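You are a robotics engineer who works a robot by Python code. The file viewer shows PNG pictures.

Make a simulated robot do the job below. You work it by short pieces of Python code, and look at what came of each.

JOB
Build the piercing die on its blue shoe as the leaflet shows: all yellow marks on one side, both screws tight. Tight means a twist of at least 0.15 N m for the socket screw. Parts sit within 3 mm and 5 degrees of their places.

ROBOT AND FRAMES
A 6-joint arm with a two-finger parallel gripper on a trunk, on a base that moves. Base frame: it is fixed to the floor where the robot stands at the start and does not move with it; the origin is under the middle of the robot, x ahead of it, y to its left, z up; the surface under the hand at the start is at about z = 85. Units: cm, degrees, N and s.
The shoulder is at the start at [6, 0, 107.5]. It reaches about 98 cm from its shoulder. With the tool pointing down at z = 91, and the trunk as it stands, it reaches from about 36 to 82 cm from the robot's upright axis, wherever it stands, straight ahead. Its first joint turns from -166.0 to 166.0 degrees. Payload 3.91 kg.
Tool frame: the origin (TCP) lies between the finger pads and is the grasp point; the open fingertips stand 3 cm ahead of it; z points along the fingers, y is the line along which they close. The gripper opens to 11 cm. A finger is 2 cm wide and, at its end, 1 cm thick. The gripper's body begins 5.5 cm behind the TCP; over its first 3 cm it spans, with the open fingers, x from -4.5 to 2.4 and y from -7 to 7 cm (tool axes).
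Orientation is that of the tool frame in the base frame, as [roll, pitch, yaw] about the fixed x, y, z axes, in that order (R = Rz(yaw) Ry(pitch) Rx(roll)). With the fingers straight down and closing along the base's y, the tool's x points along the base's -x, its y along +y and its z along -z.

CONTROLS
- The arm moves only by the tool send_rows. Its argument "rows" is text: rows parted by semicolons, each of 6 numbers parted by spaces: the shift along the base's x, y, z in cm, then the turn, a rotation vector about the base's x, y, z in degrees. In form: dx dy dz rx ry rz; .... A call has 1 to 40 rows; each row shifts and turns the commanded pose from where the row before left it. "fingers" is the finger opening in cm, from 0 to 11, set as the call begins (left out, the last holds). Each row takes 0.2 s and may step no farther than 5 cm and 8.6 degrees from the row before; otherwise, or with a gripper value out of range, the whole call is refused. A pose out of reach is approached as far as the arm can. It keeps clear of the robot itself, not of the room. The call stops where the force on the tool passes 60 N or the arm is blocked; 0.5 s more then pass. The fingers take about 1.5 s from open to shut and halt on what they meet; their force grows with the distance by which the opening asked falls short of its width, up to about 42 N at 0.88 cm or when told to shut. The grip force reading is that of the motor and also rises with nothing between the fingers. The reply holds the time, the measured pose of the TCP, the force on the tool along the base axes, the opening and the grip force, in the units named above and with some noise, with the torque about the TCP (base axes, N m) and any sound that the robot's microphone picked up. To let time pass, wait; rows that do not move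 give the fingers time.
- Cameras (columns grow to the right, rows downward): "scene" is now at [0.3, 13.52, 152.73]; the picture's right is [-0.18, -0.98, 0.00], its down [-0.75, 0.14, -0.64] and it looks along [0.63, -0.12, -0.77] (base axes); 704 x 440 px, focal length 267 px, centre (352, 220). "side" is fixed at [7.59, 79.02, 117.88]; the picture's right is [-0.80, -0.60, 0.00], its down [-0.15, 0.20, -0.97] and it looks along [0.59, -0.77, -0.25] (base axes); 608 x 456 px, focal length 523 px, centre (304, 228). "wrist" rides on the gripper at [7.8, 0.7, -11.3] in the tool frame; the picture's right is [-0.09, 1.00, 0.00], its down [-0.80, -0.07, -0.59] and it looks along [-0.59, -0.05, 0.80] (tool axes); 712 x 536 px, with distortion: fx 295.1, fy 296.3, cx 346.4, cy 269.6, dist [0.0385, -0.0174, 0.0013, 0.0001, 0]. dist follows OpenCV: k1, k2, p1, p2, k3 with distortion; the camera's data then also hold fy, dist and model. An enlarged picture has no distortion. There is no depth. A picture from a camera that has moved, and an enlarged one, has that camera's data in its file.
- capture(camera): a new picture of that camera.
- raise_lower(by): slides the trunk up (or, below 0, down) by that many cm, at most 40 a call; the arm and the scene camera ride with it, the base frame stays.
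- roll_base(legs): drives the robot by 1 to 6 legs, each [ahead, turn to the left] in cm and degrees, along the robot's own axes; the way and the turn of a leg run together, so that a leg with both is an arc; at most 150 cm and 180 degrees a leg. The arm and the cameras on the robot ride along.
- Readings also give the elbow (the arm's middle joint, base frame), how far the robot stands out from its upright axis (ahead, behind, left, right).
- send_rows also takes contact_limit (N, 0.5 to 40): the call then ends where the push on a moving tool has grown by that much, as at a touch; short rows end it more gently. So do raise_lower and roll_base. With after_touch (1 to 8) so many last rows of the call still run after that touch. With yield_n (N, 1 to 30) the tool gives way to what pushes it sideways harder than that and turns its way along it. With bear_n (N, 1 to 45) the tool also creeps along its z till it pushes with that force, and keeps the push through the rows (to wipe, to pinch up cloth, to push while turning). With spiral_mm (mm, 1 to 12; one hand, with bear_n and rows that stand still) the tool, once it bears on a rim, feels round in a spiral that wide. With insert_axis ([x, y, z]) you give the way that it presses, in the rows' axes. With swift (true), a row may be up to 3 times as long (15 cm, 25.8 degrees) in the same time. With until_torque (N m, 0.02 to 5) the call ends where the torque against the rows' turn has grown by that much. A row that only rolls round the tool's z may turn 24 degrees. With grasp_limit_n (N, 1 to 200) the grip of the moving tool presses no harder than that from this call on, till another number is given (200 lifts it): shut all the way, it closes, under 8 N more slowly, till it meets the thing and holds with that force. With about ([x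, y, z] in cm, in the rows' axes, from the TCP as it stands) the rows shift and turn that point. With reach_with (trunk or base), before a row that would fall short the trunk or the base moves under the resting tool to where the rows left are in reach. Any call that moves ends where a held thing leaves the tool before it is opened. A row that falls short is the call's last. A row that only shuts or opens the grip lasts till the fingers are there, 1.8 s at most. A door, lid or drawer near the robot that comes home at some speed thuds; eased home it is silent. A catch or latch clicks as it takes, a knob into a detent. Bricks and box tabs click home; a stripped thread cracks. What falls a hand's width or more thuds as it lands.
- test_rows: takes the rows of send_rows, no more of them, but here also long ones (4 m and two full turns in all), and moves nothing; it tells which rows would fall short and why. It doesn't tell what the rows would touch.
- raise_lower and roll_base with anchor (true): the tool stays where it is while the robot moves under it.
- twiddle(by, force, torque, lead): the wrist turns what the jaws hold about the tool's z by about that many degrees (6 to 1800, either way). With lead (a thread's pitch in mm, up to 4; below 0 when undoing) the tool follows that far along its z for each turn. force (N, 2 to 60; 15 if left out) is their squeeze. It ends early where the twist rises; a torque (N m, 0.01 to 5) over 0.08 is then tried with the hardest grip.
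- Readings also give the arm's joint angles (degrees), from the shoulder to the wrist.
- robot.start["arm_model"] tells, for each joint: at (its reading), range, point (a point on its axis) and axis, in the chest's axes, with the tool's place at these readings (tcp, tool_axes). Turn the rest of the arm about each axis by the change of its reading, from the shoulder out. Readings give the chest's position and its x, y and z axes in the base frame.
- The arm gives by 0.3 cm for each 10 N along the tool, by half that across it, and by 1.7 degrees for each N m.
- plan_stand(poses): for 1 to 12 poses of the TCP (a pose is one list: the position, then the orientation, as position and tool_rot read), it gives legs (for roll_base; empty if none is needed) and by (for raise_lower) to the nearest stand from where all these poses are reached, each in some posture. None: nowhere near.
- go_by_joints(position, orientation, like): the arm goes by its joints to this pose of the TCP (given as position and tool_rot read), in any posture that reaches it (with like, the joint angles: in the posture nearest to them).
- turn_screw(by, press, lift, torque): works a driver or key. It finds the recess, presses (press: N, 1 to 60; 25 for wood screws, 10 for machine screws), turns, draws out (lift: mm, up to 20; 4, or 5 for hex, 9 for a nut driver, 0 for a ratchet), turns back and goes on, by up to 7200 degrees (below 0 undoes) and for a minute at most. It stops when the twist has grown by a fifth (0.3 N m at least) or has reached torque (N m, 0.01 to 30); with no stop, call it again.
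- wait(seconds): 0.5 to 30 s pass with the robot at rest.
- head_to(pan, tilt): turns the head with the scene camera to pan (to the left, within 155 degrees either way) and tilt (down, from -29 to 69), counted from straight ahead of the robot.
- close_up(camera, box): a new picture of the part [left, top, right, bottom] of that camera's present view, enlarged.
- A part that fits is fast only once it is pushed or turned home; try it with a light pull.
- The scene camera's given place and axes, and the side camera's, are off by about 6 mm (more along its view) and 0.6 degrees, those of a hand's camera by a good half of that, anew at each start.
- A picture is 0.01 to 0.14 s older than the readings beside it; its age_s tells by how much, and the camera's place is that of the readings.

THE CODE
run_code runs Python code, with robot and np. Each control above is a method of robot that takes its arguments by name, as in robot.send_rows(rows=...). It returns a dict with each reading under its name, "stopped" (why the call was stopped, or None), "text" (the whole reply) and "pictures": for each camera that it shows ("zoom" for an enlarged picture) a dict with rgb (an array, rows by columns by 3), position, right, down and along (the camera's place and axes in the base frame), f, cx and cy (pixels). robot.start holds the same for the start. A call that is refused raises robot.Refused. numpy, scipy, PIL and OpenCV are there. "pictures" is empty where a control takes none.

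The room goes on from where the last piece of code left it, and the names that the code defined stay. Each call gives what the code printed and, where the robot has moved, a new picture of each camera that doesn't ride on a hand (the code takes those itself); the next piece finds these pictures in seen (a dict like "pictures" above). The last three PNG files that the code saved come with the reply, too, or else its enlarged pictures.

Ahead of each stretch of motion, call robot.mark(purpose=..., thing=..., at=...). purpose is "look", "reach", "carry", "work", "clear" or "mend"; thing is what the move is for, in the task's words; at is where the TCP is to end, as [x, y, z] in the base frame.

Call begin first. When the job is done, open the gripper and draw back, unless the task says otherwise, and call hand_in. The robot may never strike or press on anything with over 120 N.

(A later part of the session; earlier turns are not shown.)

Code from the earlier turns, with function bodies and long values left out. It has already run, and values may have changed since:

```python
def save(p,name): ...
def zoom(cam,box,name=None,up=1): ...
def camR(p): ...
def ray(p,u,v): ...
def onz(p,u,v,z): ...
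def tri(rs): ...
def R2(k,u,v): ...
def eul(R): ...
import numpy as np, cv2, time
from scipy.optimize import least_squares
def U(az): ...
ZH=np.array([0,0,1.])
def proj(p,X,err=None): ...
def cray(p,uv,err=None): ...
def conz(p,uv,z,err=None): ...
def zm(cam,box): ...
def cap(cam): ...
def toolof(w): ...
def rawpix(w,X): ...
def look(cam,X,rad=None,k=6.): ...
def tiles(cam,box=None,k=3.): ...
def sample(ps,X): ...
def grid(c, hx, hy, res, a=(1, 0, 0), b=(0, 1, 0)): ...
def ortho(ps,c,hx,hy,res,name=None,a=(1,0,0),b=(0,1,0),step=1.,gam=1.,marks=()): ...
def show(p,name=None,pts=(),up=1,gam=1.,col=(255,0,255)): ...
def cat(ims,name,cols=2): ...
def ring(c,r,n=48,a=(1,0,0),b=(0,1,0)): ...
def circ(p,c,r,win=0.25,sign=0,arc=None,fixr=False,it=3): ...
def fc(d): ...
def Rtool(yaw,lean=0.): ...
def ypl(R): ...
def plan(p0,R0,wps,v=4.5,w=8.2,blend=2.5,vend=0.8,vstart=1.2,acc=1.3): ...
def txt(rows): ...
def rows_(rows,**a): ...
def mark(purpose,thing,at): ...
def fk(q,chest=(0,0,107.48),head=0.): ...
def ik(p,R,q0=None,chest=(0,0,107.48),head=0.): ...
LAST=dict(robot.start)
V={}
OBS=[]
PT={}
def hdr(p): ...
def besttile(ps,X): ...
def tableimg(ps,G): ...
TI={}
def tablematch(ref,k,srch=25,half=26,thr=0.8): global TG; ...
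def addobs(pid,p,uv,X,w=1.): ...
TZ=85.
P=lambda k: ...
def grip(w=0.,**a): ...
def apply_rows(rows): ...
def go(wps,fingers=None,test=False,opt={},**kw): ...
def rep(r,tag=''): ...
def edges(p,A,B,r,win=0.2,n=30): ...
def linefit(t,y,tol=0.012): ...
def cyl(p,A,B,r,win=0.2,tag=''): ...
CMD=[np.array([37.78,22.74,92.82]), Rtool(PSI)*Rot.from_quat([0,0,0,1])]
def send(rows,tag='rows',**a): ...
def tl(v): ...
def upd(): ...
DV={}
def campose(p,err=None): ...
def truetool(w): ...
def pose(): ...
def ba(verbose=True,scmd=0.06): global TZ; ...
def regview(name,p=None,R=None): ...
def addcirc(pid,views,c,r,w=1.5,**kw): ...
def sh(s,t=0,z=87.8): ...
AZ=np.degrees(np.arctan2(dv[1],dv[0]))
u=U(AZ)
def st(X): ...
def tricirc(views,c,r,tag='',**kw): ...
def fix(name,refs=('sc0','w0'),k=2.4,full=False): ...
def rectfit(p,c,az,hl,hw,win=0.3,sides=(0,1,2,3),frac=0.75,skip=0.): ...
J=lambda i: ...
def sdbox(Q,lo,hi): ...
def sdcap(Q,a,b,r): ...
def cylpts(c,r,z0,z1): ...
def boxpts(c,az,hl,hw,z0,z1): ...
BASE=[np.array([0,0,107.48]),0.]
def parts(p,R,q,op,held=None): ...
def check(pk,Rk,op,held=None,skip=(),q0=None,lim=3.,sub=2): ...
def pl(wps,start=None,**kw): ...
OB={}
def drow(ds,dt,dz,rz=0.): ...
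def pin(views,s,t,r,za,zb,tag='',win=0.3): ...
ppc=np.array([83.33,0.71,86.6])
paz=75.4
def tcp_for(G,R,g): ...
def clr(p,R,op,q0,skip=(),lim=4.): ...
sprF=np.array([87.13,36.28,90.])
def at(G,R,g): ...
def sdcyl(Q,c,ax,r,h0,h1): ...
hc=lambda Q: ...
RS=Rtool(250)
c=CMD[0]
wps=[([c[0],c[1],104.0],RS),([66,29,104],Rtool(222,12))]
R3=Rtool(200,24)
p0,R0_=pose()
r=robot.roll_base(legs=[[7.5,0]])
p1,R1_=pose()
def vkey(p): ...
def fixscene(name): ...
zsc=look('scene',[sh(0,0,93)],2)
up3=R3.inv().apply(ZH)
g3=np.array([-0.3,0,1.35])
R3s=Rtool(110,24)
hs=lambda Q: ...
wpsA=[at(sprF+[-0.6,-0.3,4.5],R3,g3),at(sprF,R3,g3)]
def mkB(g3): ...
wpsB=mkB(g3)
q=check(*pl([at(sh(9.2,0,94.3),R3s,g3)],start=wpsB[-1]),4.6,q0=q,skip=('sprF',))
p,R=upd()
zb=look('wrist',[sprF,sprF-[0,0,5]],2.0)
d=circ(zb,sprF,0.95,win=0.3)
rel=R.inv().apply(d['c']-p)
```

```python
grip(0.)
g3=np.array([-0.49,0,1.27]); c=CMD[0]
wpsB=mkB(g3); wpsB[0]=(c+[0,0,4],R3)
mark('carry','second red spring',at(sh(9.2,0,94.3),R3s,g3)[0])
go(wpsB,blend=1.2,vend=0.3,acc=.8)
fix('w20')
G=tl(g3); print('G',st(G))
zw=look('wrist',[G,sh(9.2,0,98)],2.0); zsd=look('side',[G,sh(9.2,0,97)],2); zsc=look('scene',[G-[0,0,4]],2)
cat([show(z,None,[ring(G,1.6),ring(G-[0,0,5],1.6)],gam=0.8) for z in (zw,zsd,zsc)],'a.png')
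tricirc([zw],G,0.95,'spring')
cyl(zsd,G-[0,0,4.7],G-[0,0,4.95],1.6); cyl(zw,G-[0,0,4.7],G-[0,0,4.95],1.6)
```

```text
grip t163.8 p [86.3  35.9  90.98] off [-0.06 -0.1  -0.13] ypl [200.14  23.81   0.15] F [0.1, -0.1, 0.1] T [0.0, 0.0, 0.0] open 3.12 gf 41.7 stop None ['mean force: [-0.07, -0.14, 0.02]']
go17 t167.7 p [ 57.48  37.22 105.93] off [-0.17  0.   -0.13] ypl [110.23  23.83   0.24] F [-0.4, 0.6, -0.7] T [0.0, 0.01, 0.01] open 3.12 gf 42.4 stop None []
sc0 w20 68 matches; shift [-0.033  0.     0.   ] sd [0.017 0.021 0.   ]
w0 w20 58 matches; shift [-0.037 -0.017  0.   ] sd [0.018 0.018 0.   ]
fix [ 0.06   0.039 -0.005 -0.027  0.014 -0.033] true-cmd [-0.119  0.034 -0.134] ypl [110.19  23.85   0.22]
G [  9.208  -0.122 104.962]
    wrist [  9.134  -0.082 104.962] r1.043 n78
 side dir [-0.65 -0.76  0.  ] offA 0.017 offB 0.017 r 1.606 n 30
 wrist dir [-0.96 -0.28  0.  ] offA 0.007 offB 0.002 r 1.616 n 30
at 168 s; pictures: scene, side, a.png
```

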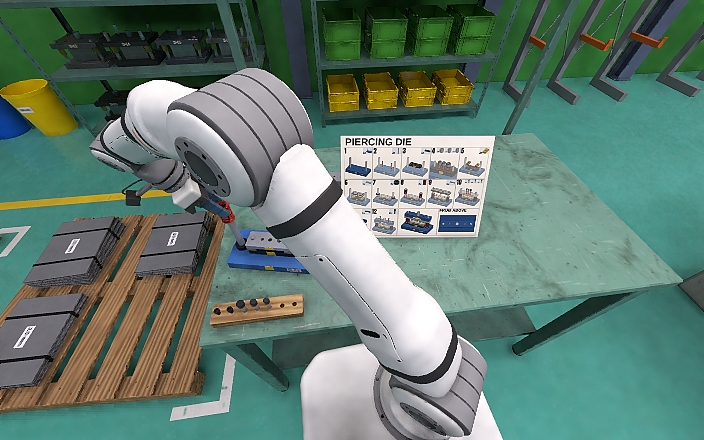

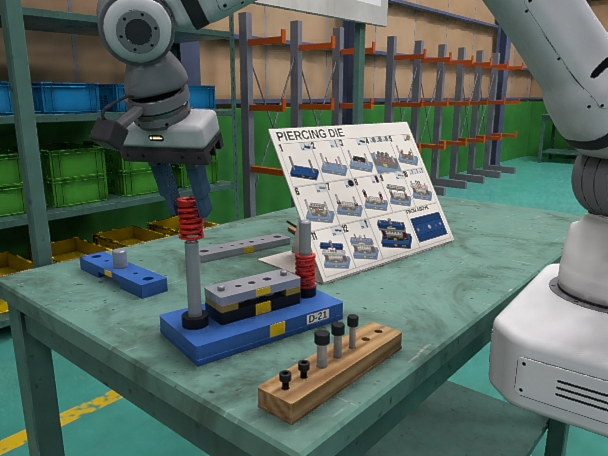

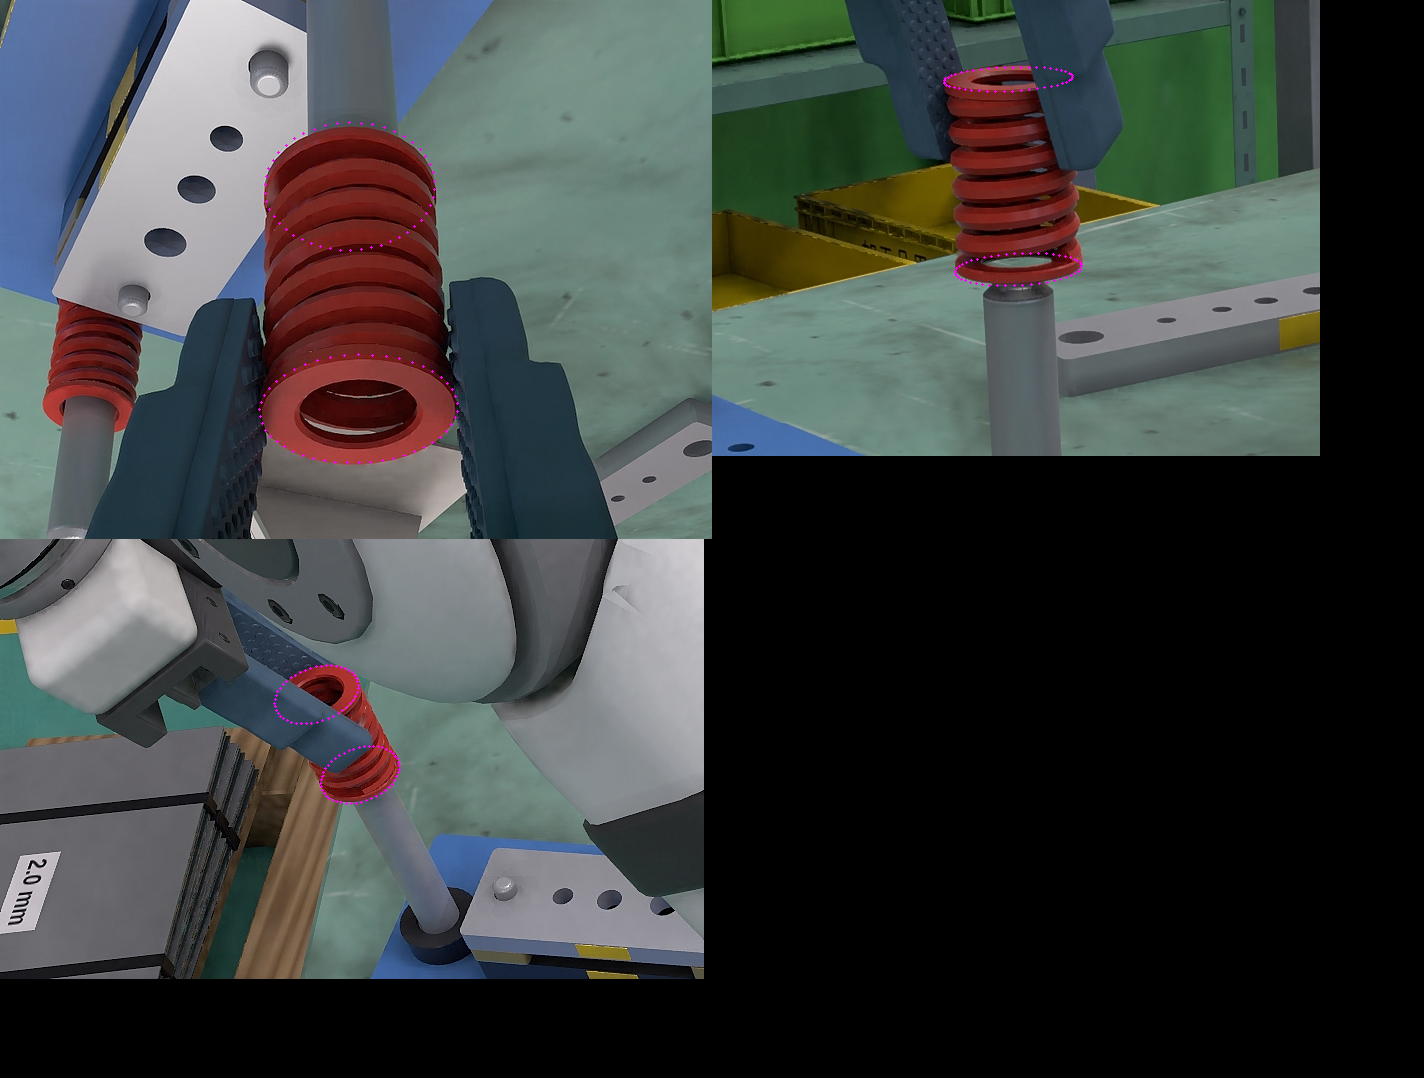

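```python
rows=[drow(0.0,0.11,-0.2),drow(0,0,-0.35)]+[drow(0,0,-0.5)]*19+[drow(0,0,-0.35),drow(0,0,-0.2),drow(0,0,-0.2)]
r=send(rows,contact_limit=8)
upd(); G=tl(g3); print('G',st(G))
cat([show(look('side',[G-[0,0,5],sh(9.2,0,100)],3),gam=0.7),show(look('wrist',G,3),gam=0.7)],'a.png')
OB['sprL']=cylpts(sh(9.2),1.6,89.3,94.3); OB.pop('sprF')
# punch plate plan
TH=42.; R4=Rtool(paz,TH); 
# g4: tool point that lies at the middle of the plate's top face
for g4 in (np.array([-0.4,0,2.0]),np.array([-0.55,0,2.2])):
    print(g4,'low corner',R4.apply(np.array([1,0,3])-g4)[2]+86.6,'other corner',R4.apply(np.array([-1,0,3])-g4)[2]+86.6, [np.round(R4.apply(np.array(v)-g4)@U(paz),2) for v in ([1,0,3],[-1,0,3])])
```

```text
rows24 t172.8 p [57.8  37.18 95.21] off [ 0.04 -0.01 -0.05] ypl [110.2   23.86   0.24] F [0.2, -0.2, 0.1] T [-0.01, -0.03, 0.03] open 3.12 gf 42.0 stop None []
G [ 9.214  0.152 94.25 ]
[-0.4  0.   2. ] low corner 84.9200723256202 other corner 86.25833353833791 [np.float64(0.37), np.float64(-1.12)]
[-0.55  0.    2.2 ] low corner 84.96833169976185 other corner 86.30659291247956 [np.float64(0.62), np.float64(-0.87)]
at 173 s; pictures: scene, side, a.png
```

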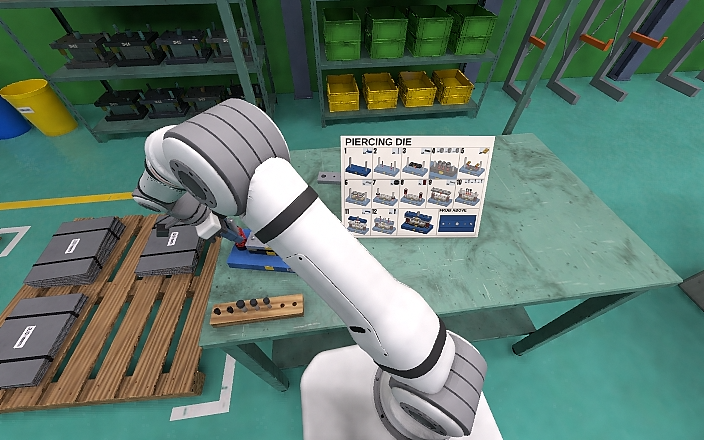

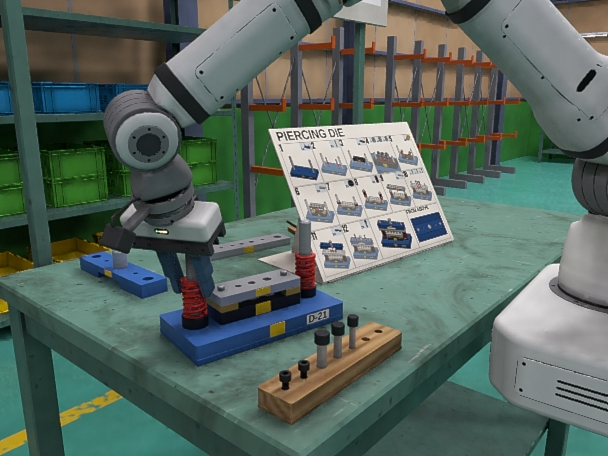

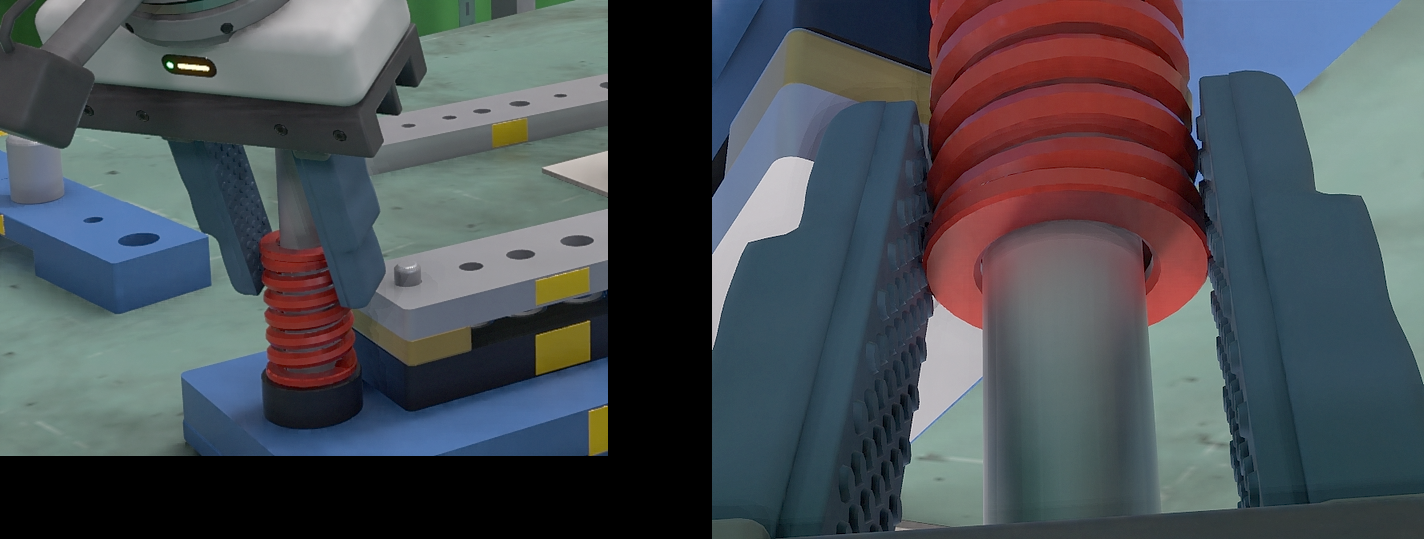

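```python
g4=np.array([1,0,3.])-R4.inv().apply(0.1*U(paz)-1.42*ZH); print(g4)
R4s=Rtool(AZ,TH)
def heldplate(g,R,az,hl,hw,h):
    A=R.inv().apply(np.array([U(az),U(az+90),ZH]))
    return lambda Q:sdbox((Q-g)@A.T,[-hl,-hw,-h],[hl,hw,0])
hp=heldplate(g4,R4,paz,11.2,2.3,1.6)
e=U(110)
wpsA=[at(sh(9.2,0,99.0)+3.2*e,R3s,g3),at(sh(11,3,102.5),Rtool(102,28),g3),at([76,14,97],Rtool(80,TH),g4),at(ppc+2.5*U(paz)+[-0.3,0,4],R4,g4),at(ppc+[0,0,1.8],R4,g4),at(ppc,R4,g4)]
q=check(*pl(wpsA,blend=1.2,vend=0.4,acc=0.9),6.4,skip=('pp',))
wpsB=[at(ppc+[0,0,1.8],R4,g4),at([82.5,5,92],R4,g4),at([79.5,17,98],R4,g4),at([72,24,102],R4s,g4),at(sh(0,4,102.8),R4s,g4),at(sh(0,0,102.7),R4s,g4),at(sh(0,0,101.8),R4s,g4)]
q=check(*pl(wpsB,start=wpsA[-1],blend=1.5,vend=0.3,acc=0.7,v=3.5),4.6,held=hp,q0=q,skip=('pp',),lim=4)
q=check(*pl([at(sh(0,0,95.9),R4s,g4)],start=wpsB[-1]),6.2,q0=q,skip=('pp',))
print(robot.test_rows(rows=txt(plan(CMD[0],CMD[1],wpsA+wpsB,blend=0.5)[0][:40]))['text'])
```

```text
[-0.024  0.     2.012]
rows 18 ik err 0.00 q min [-50.  41.   0.  37. -37.  65. 123.] max [-12.  74.   0.  87. -22.  93. 132.] max step [4. 5. 0. 8. 2. 7. 3.]
   [(('finger', 'pilL'), (0.11, 4.5)), (('finger', 'strip'), (0.79, 0.0)), (('finger', 'sprL'), (1.54, 0.0)), (('body', 'pilL'), (1.61, 0.0)), (('finger', 'dowL'), (1.71, 0.0)), (('finger', 'spacers'), (1.92, 0.0)), (('box', 'pilL'), (2.03, 0.0)), (('forearm', 'leaf'), (2.37, 18.0)), (('finger', 'die'), (2.8, 0.0))]
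rows 19 ik err 0.00 q min [-42.  41.   0.  29. -37.  88. 124.] max [-12.  74.   0.  82. -21. 107. 154.] max step [ 2.  5.  0. 10.  2.  4.  4.]
   [(('held', 'pilL'), (0.68, 19.0)), (('held', 'pilR'), (0.68, 19.0)), (('forearm', 'leaf'), (2.37, 0.0)), (('held', 'key'), (3.79, 0.0))]
rows 4 ik err 0.00 q min [-42.  41.   0.  82. -21.  88. 154.] max [-42.  45.   0.  84. -21.  94. 156.] max step [0. 2. 0. 1. 0. 2. 1.]
   [(('body', 'pilL'), (1.34, 4.0)), (('finger', 'strip'), (2.75, 4.0))]
every row is in reach
at 173 s; pictures: scene, side
```

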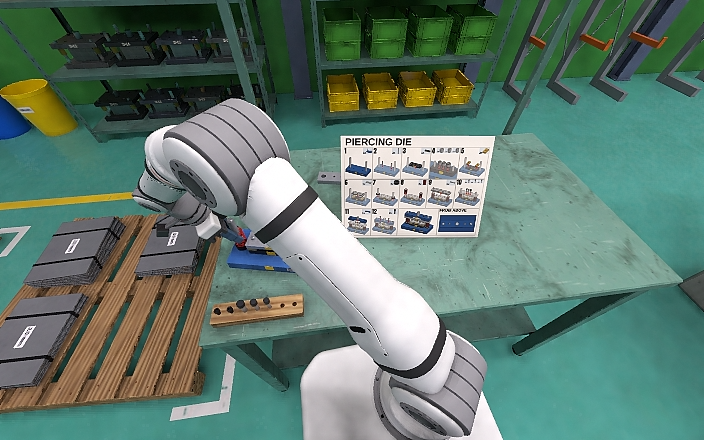

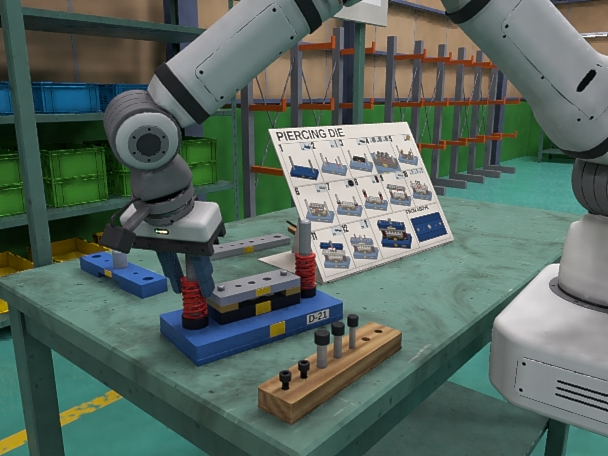

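```python
mark('clear','second red spring',at(sh(9.2,0,103.5),R3s,g3)[0])
grip(4.8)
wpsA=[at(sh(9.3,0,103.8),R3s,g3),at([76,14,98],Rtool(80,TH),g4),at(ppc+2.5*U(paz)+[-0.3,0,4.5],R4,g4),at(ppc+0.8*U(paz)+[0,0,2.3],R4,g4)]
q=check(*pl(wpsA,blend=1.2,vend=0.4,acc=0.9),6.4,skip=('pp',))
mark('reach','punch plate',at(ppc,R4,g4)[0])
go(wpsA,blend=1.2,vend=0.4,acc=0.9,fingers=6.4)
fix('w21',refs=('sc0',))
p_,R_,fr=fk(LAST['joint angles'],*BASE); print(p_,LAST['joint angles'])
zw=look('wrist',[ppc+9*U(paz),ppc-9*U(paz)],2.5)
for s,r_ in ((9.2,.925),(5.2,.41),(2.5,.42),(0.3,.52),(-2.3,.62)):
    print(s,fc(circ(zw,ppc+s*U(paz),r_)),np.round(ppc+s*U(paz),3))
cat([show(zw),show(look('scene',[[72,5,108]],10)),show(look('side',[[72,5,108]],12))],'a.png')
```

```text
grip t173.5 p [57.72 37.18 95.24] off [-0.04 -0.01 -0.02] ypl [110.13  23.9    0.2 ] F [-0.4, -0.2, -0.2] T [0.0, -0.04, -0.01] open 4.83 gf 0.1 stop None ['mean force: [-0.28, 0.14, 0.49]']
rows 17 ik err 0.00 q min [-48.  36.   0.  36. -37.  65. 123.] max [-12.  73.   0.  87. -22.  93. 131.] max step [4. 5. 0. 7. 2. 4. 2.]
   [(('finger', 'strip'), (0.79, 0.0)), (('finger', 'sprL'), (1.54, 1.0)), (('body', 'pilL'), (1.61, 0.0)), (('finger', 'dowL'), (1.71, 0.0)), (('finger', 'spacers'), (1.92, 0.0)), (('box', 'pilL'), (2.03, 0.0)), (('finger', 'pilL'), (2.14, 3.5)), (('finger', 'die'), (2.8, 0.0))]
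go17 t177.4 p [83.76  2.57 90.26] off [-0.11 -0.23 -0.12] ypl [75.86 41.79 -0.1 ] F [-1.3, 0.3, 0.5] T [0.03, 0.0, 0.02] open 6.44 gf 0.1 stop None []
sc0 w21 5 matches; shift [-0.183 -0.097  0.   ] sd [0.027 0.024 0.   ]
fix [ 0.168  0.082 -0.021 -0.05  -0.015 -0.057] true-cmd [ 0.043 -0.148 -0.127] ypl [75.8  41.83 -0.08]
[83.957  2.562 90.385] [-12.1, 72.9, 0.0, 38.5, -36.6, 90.1, 123.3]
9.2 [85.653  9.617 86.6  ] r0.936 n90 e0.003 [85.649  9.613 86.6  ]
5.2 [84.634  5.73  86.6  ] r0.411 n89 e0.007 [84.641  5.742 86.6  ]
2.5 [83.941  3.095 86.6  ] r0.418 n84 e0.009 [83.96   3.129 86.6  ]
0.3 [83.379  0.954 86.6  ] r0.516 n64 e0.010 [83.406  1.    86.6  ]
-2.3 [82.714 -1.566 86.6  ] r0.610 n66 e0.010 [82.75  -1.516 86.6  ]
at 177 s; pictures: scene, side, a.png
```

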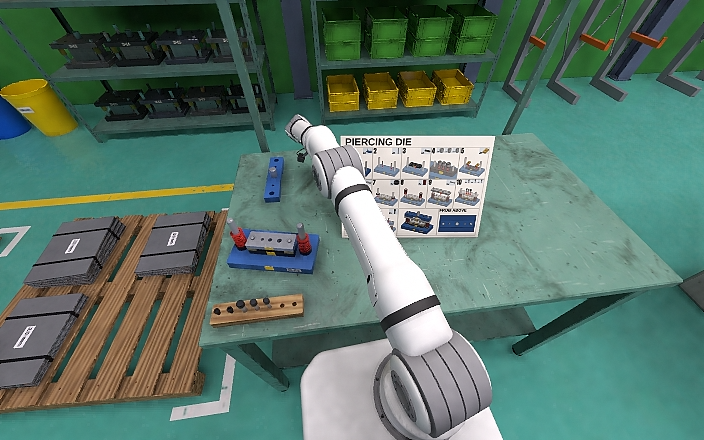

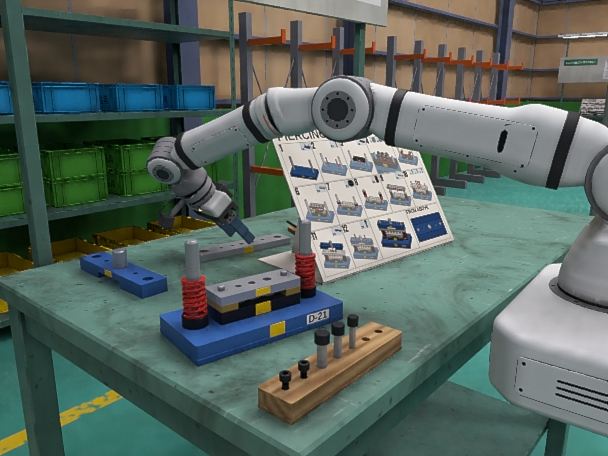

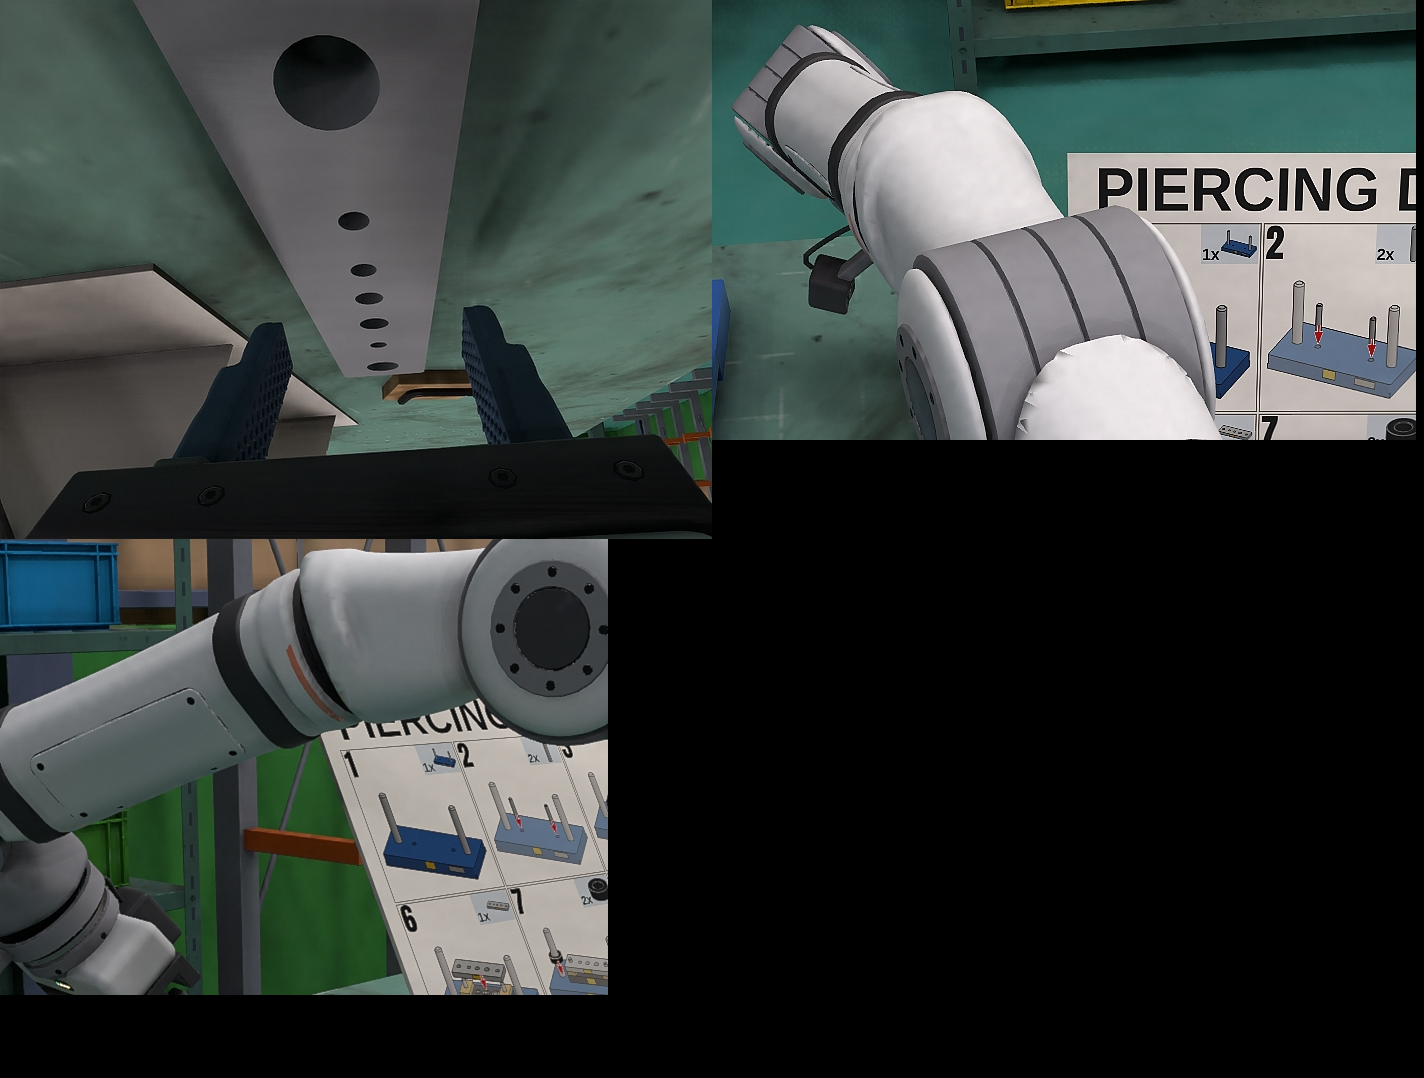

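```python
Rg=Rtool(paz-0.3,TH+0.1)
go([(at(ppc,Rg,g4)[0]+[-0.04,0.12,0.12],Rg)],vend=0.4,acc=0.6)
p,R=upd(); print('low corner',tl([1,0,3]),'plate centre in tool',R.inv().apply(ppc-p))
assert not LAST['stopped'] and abs(LAST['contact_force'][2])<3
grip(0.)
zw=look('wrist',[ppc+9*U(paz),ppc-9*U(paz)],2.5); show(zw,'a.png')
for s,r_ in ((9.2,.925),(5.2,.41),(2.5,.42)):
    d=circ(zw,ppc+s*U(paz),r_); print(s,fc(d),np.round(ppc+s*U(paz),3))
```

```text
go3 t178.4 p [83.59  2.06 88.15] off [-0.06 -0.09 -0.05] ypl [75.36 41.8  -0.22] F [0.1, 0.1, -0.5] T [0.0, 0.01, 0.01] open 6.44 gf 0.2 stop None []
low corner [83.258  0.85  85.243] plate centre in tool [0.008 0.1   2.067]
grip t179.5 p [83.61  2.08 88.11] off [-0.03 -0.07 -0.09] ypl [75.39 41.8  -0.23] F [2.9, -0.6, -0.4] T [0.02, -0.03, -0.01] open 4.97 gf 42.4 stop None ['mean force: [1.26, -0.13, 0.0]']
9.2 [85.521  9.55  86.6  ] r0.955 n75 e0.003 [85.649  9.613 86.6  ]
5.2 [84.489  5.589 86.6  ] r0.421 n86 e0.008 [84.641  5.742 86.6  ]
2.5 [83.79   2.909 86.6  ] r0.427 n78 e0.009 [83.96   3.129 86.6  ]
at 180 s; pictures: scene, side, a.png
```

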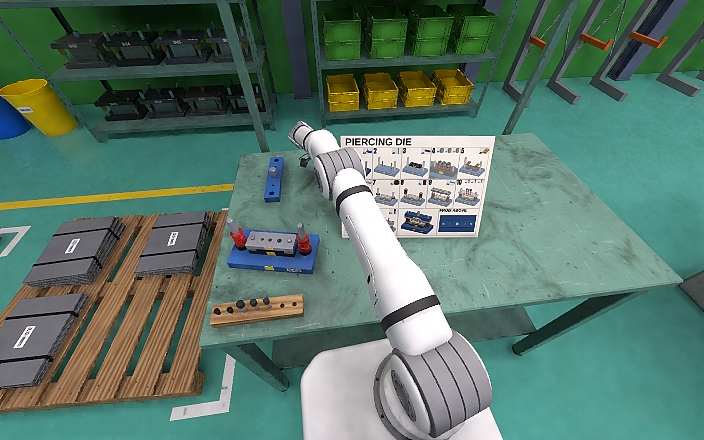

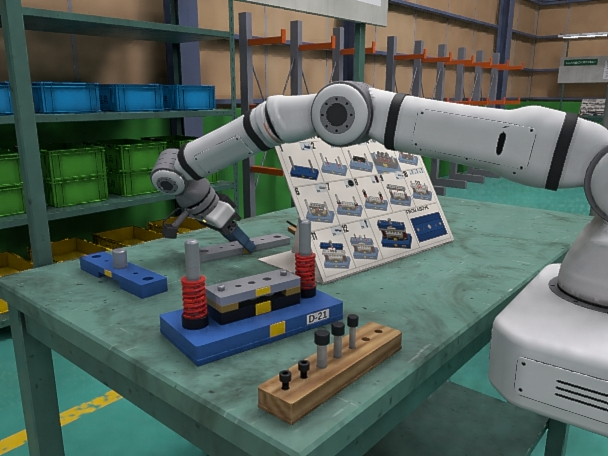

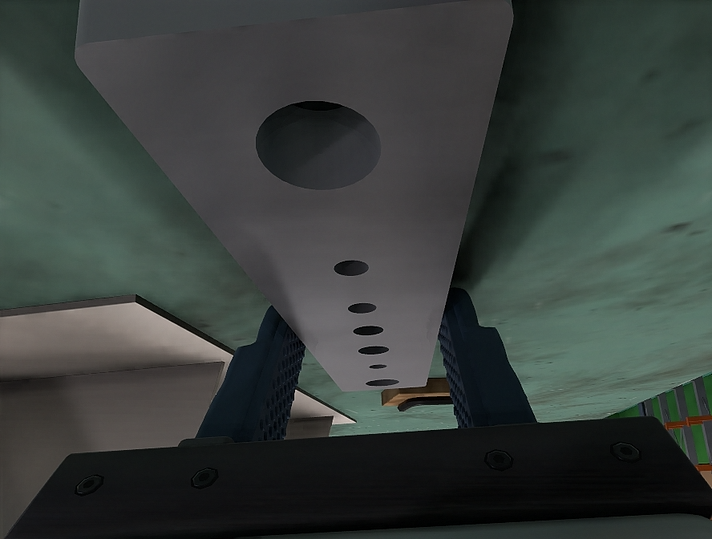

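```python
zw0=zw; T0=pose()
mark('carry','punch plate',at(sh(0,0,95.9),R4s,g4)[0])
c=CMD[0]
go([(c+[0,0.1,1.5],Rg),(c+[-0.3,1.5,3.2],Rg)],blend=0.6,vstart=0.6,acc=0.6,vend=0.8)
T1=upd()
zw=zm('wrist',[346.4-zw0['cx']*295.1/zw0['f'],269.6-zw0['cy']*295.1/zw0['f'],346.4+(712-zw0['cx'])*295.1/zw0['f'],269.6+(536-zw0['cy'])*295.1/zw0['f']])
cat([show(zw0,gam=.7),show(zw,gam=.7),show(look('side',[ppc+11*U(paz),ppc-11*U(paz)+[0,0,3]],2))],'a.png')
```

```text
go4 t181.5 p [83.26  3.55 91.25] off [-0.08 -0.1  -0.14] ypl [75.39 41.85  0.07] F [-1.1, 0.5, -13.2] T [0.18, -0.03, 0.01] open 4.97 gf 41.9 stop None []
at 182 s; pictures: scene, side, a.png
```

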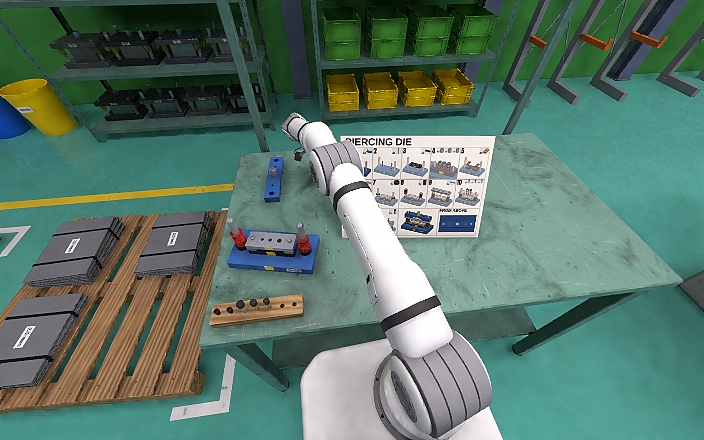

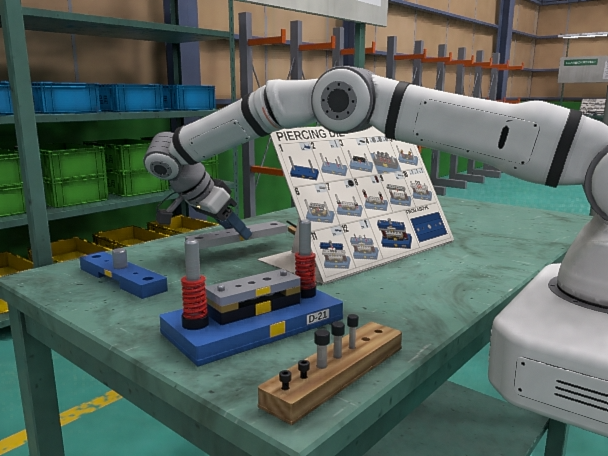

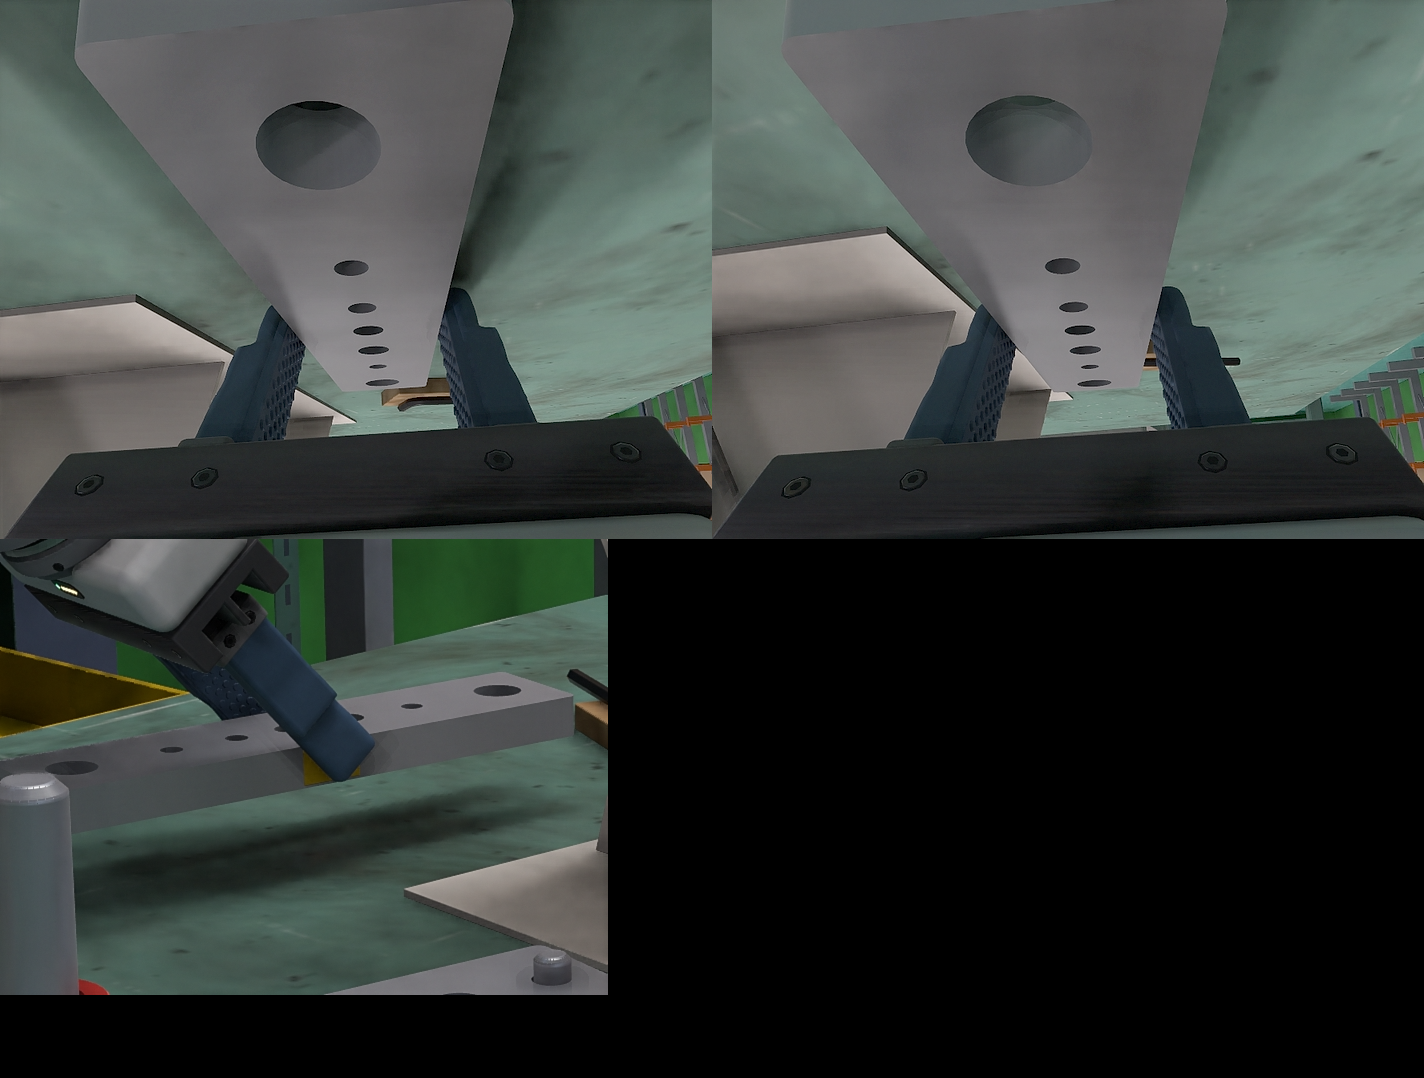

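```python
R4s=Rtool(AZ-0.2,TH); hp=heldplate(g4,R4,paz,11.2,2.5,1.6)
wpsB=[at([82.3,6,92.5],R4,g4),at([79.5,17,98],R4,g4),at([72,24,102.2],R4s,g4),at(sh(0,4,103.0),R4s,g4),at(sh(0,0,102.9),R4s,g4),at(sh(0,0,102.0),R4s,g4)]
kw=dict(blend=1.5,vend=0.3,acc=0.7,v=3.5,vstart=0.8)
q=check(*pl(wpsB,**kw),5,held=hp,skip=('pp',),lim=4)
go(wpsB,**kw)
fix('w22')
G=tl(g4); print('G',st(G))
zw=look('wrist',[G+9.2*u,G-9.2*u],1.5); zsd=look('side',[G+11*u,G-11*u,sh(9.2,0,98)],1); zsc=look('scene',[G],2)
cat([show(z,None,[ring(G+9.2*u,.925),ring(G-9.2*u,.925)],gam=0.8) for z in (zw,zsd,zsc)],'a.png')
for s,r_ in ((9.2,.925),(5.2,.41),(-5.2,.41),(-9.2,.925)):
    tricirc([look('wrist',G+s*u,1.3),look('side',G+s*u,1.3),zsc],G+s*u,r_,s,win=0.4)
```

```text
rows 18 ik err 0.00 q min [-42.  41.   0.  28. -36.  91. 125.] max [-13.  72.   0.  82. -20. 107. 154.] max step [ 2.  5.  0. 10.  2.  4.  4.]
   [(('held', 'pilL'), (0.88, 18.0)), (('held', 'pilR'), (0.88, 18.0))]
go18 t185.7 p [ 55.72  28.64 103.51] off [-0.12 -0.13  0.03] ypl [74.17 41.91  0.02] F [-0.6, -0.1, -12.6] T [0.14, -0.06, -0.03] open 4.97 gf 42.3 stop None []
sc0 w22 28 matches; shift [-0.071 -0.199  0.   ] sd [0.037 0.024 0.   ]
w0 w22 13 matches; shift [-0.069 -0.203  0.   ] sd [0.021 0.011 0.   ]
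fix [ 0.121  0.095 -0.043  0.036  0.048 -0.014] true-cmd [-0.    -0.036 -0.016] ypl [74.16 41.89 -0.04]
G [ -0.032   0.017 101.982]
    wrist [  9.109  -0.02  101.982] r0.947 n80
    side [  9.098   0.139 101.982] r0.936 n78
9.2 shoe coords [  9.164  -0.011 102.023] [0.003, 0.003]
    wrist [  5.039  -0.016 101.982] r0.424 n90
    side [  5.053   0.21  101.982] r0.414 n80
5.2 shoe coords [  5.163  -0.004 102.04 ] [0.002, 0.002]
    wrist [ -5.687  -0.007 101.982] r0.421 n89
    side [ -5.502   0.403 101.982] r0.408 n61
    scene [ -5.127  -0.097 101.982] r0.377 n45
-5.2 shoe coords [ -5.167  -0.06  102.076] [0.08, 0.029, 0.092]
    wrist [ -9.856  -0.006 101.982] r0.960 n83
    side [ -9.578   0.473 101.982] r0.931 n66
-9.2 shoe coords [ -9.233   0.017 102.101] [0.002, 0.002]
at 186 s; pictures: scene, side, a.png
```

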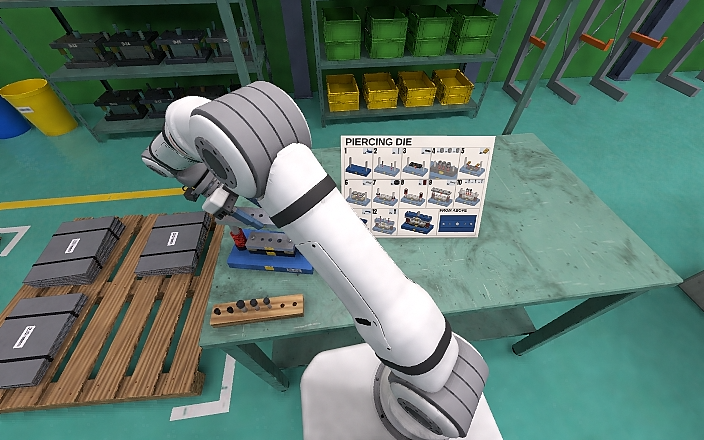

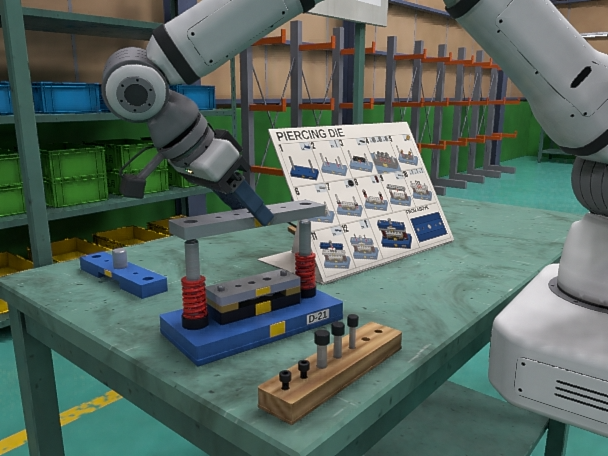

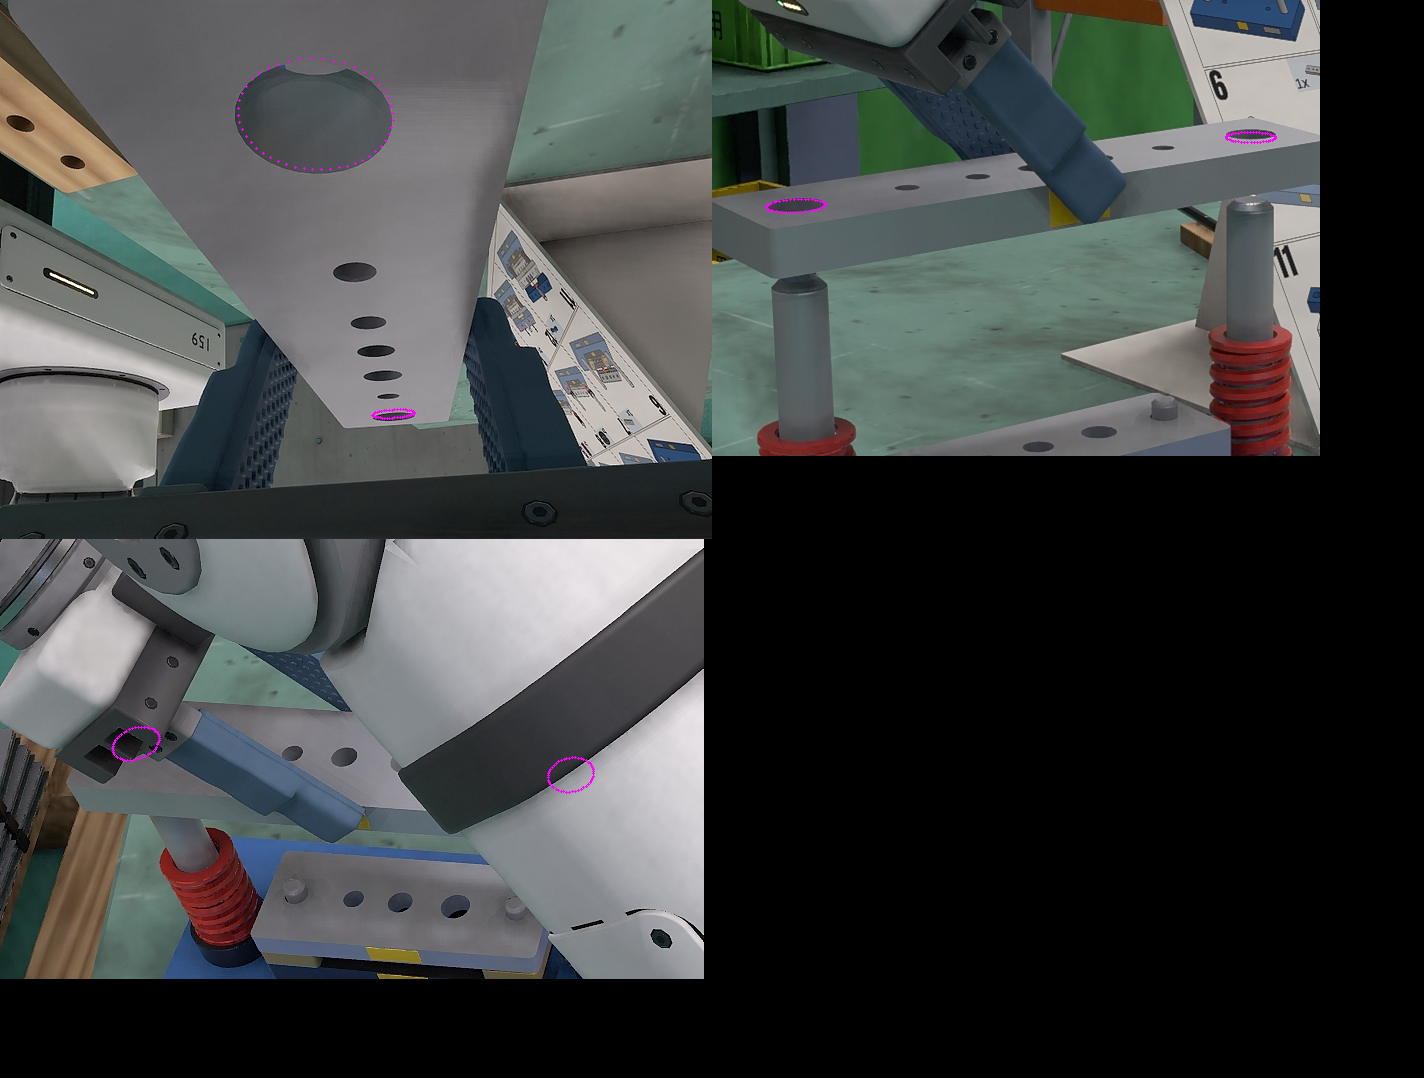

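```python
rows=[drow(0.035,0,-0.35),drow(0,0,-0.35),drow(0,0,-0.3),drow(0,0,-0.3),drow(0,0,-0.4)]+[drow(0,0,-0.5)]*8+[drow(0,0,-0.3),drow(0,0,-0.2),drow(0,0,-0.15),drow(0,0,-0.15)]
r=send(rows,contact_limit=15)
upd(); G=tl(g4); print('G',st(G))
zsd=look('side',[sh(11,0,96),sh(-11,0,96),sh(9.2,0,88)],1)
show(zsd,'a.png',[ring(sh(2.5,0,95.9),.42),ring(sh(-5.2,0,95.9),.41)],up=2,gam=0.8)
```

```text
rows17 t189.4 p [55.85 28.83 97.37] off [-0.    0.02  0.39] ypl [74.1  41.69 -0.08] F [1.2, -4.0, -0.5] T [0.21, 0.02, -0.05] open 4.97 gf 41.8 stop None []
G [ 0.062 -0.003 95.885]
at 189 s; pictures: scene, side, a.png
```

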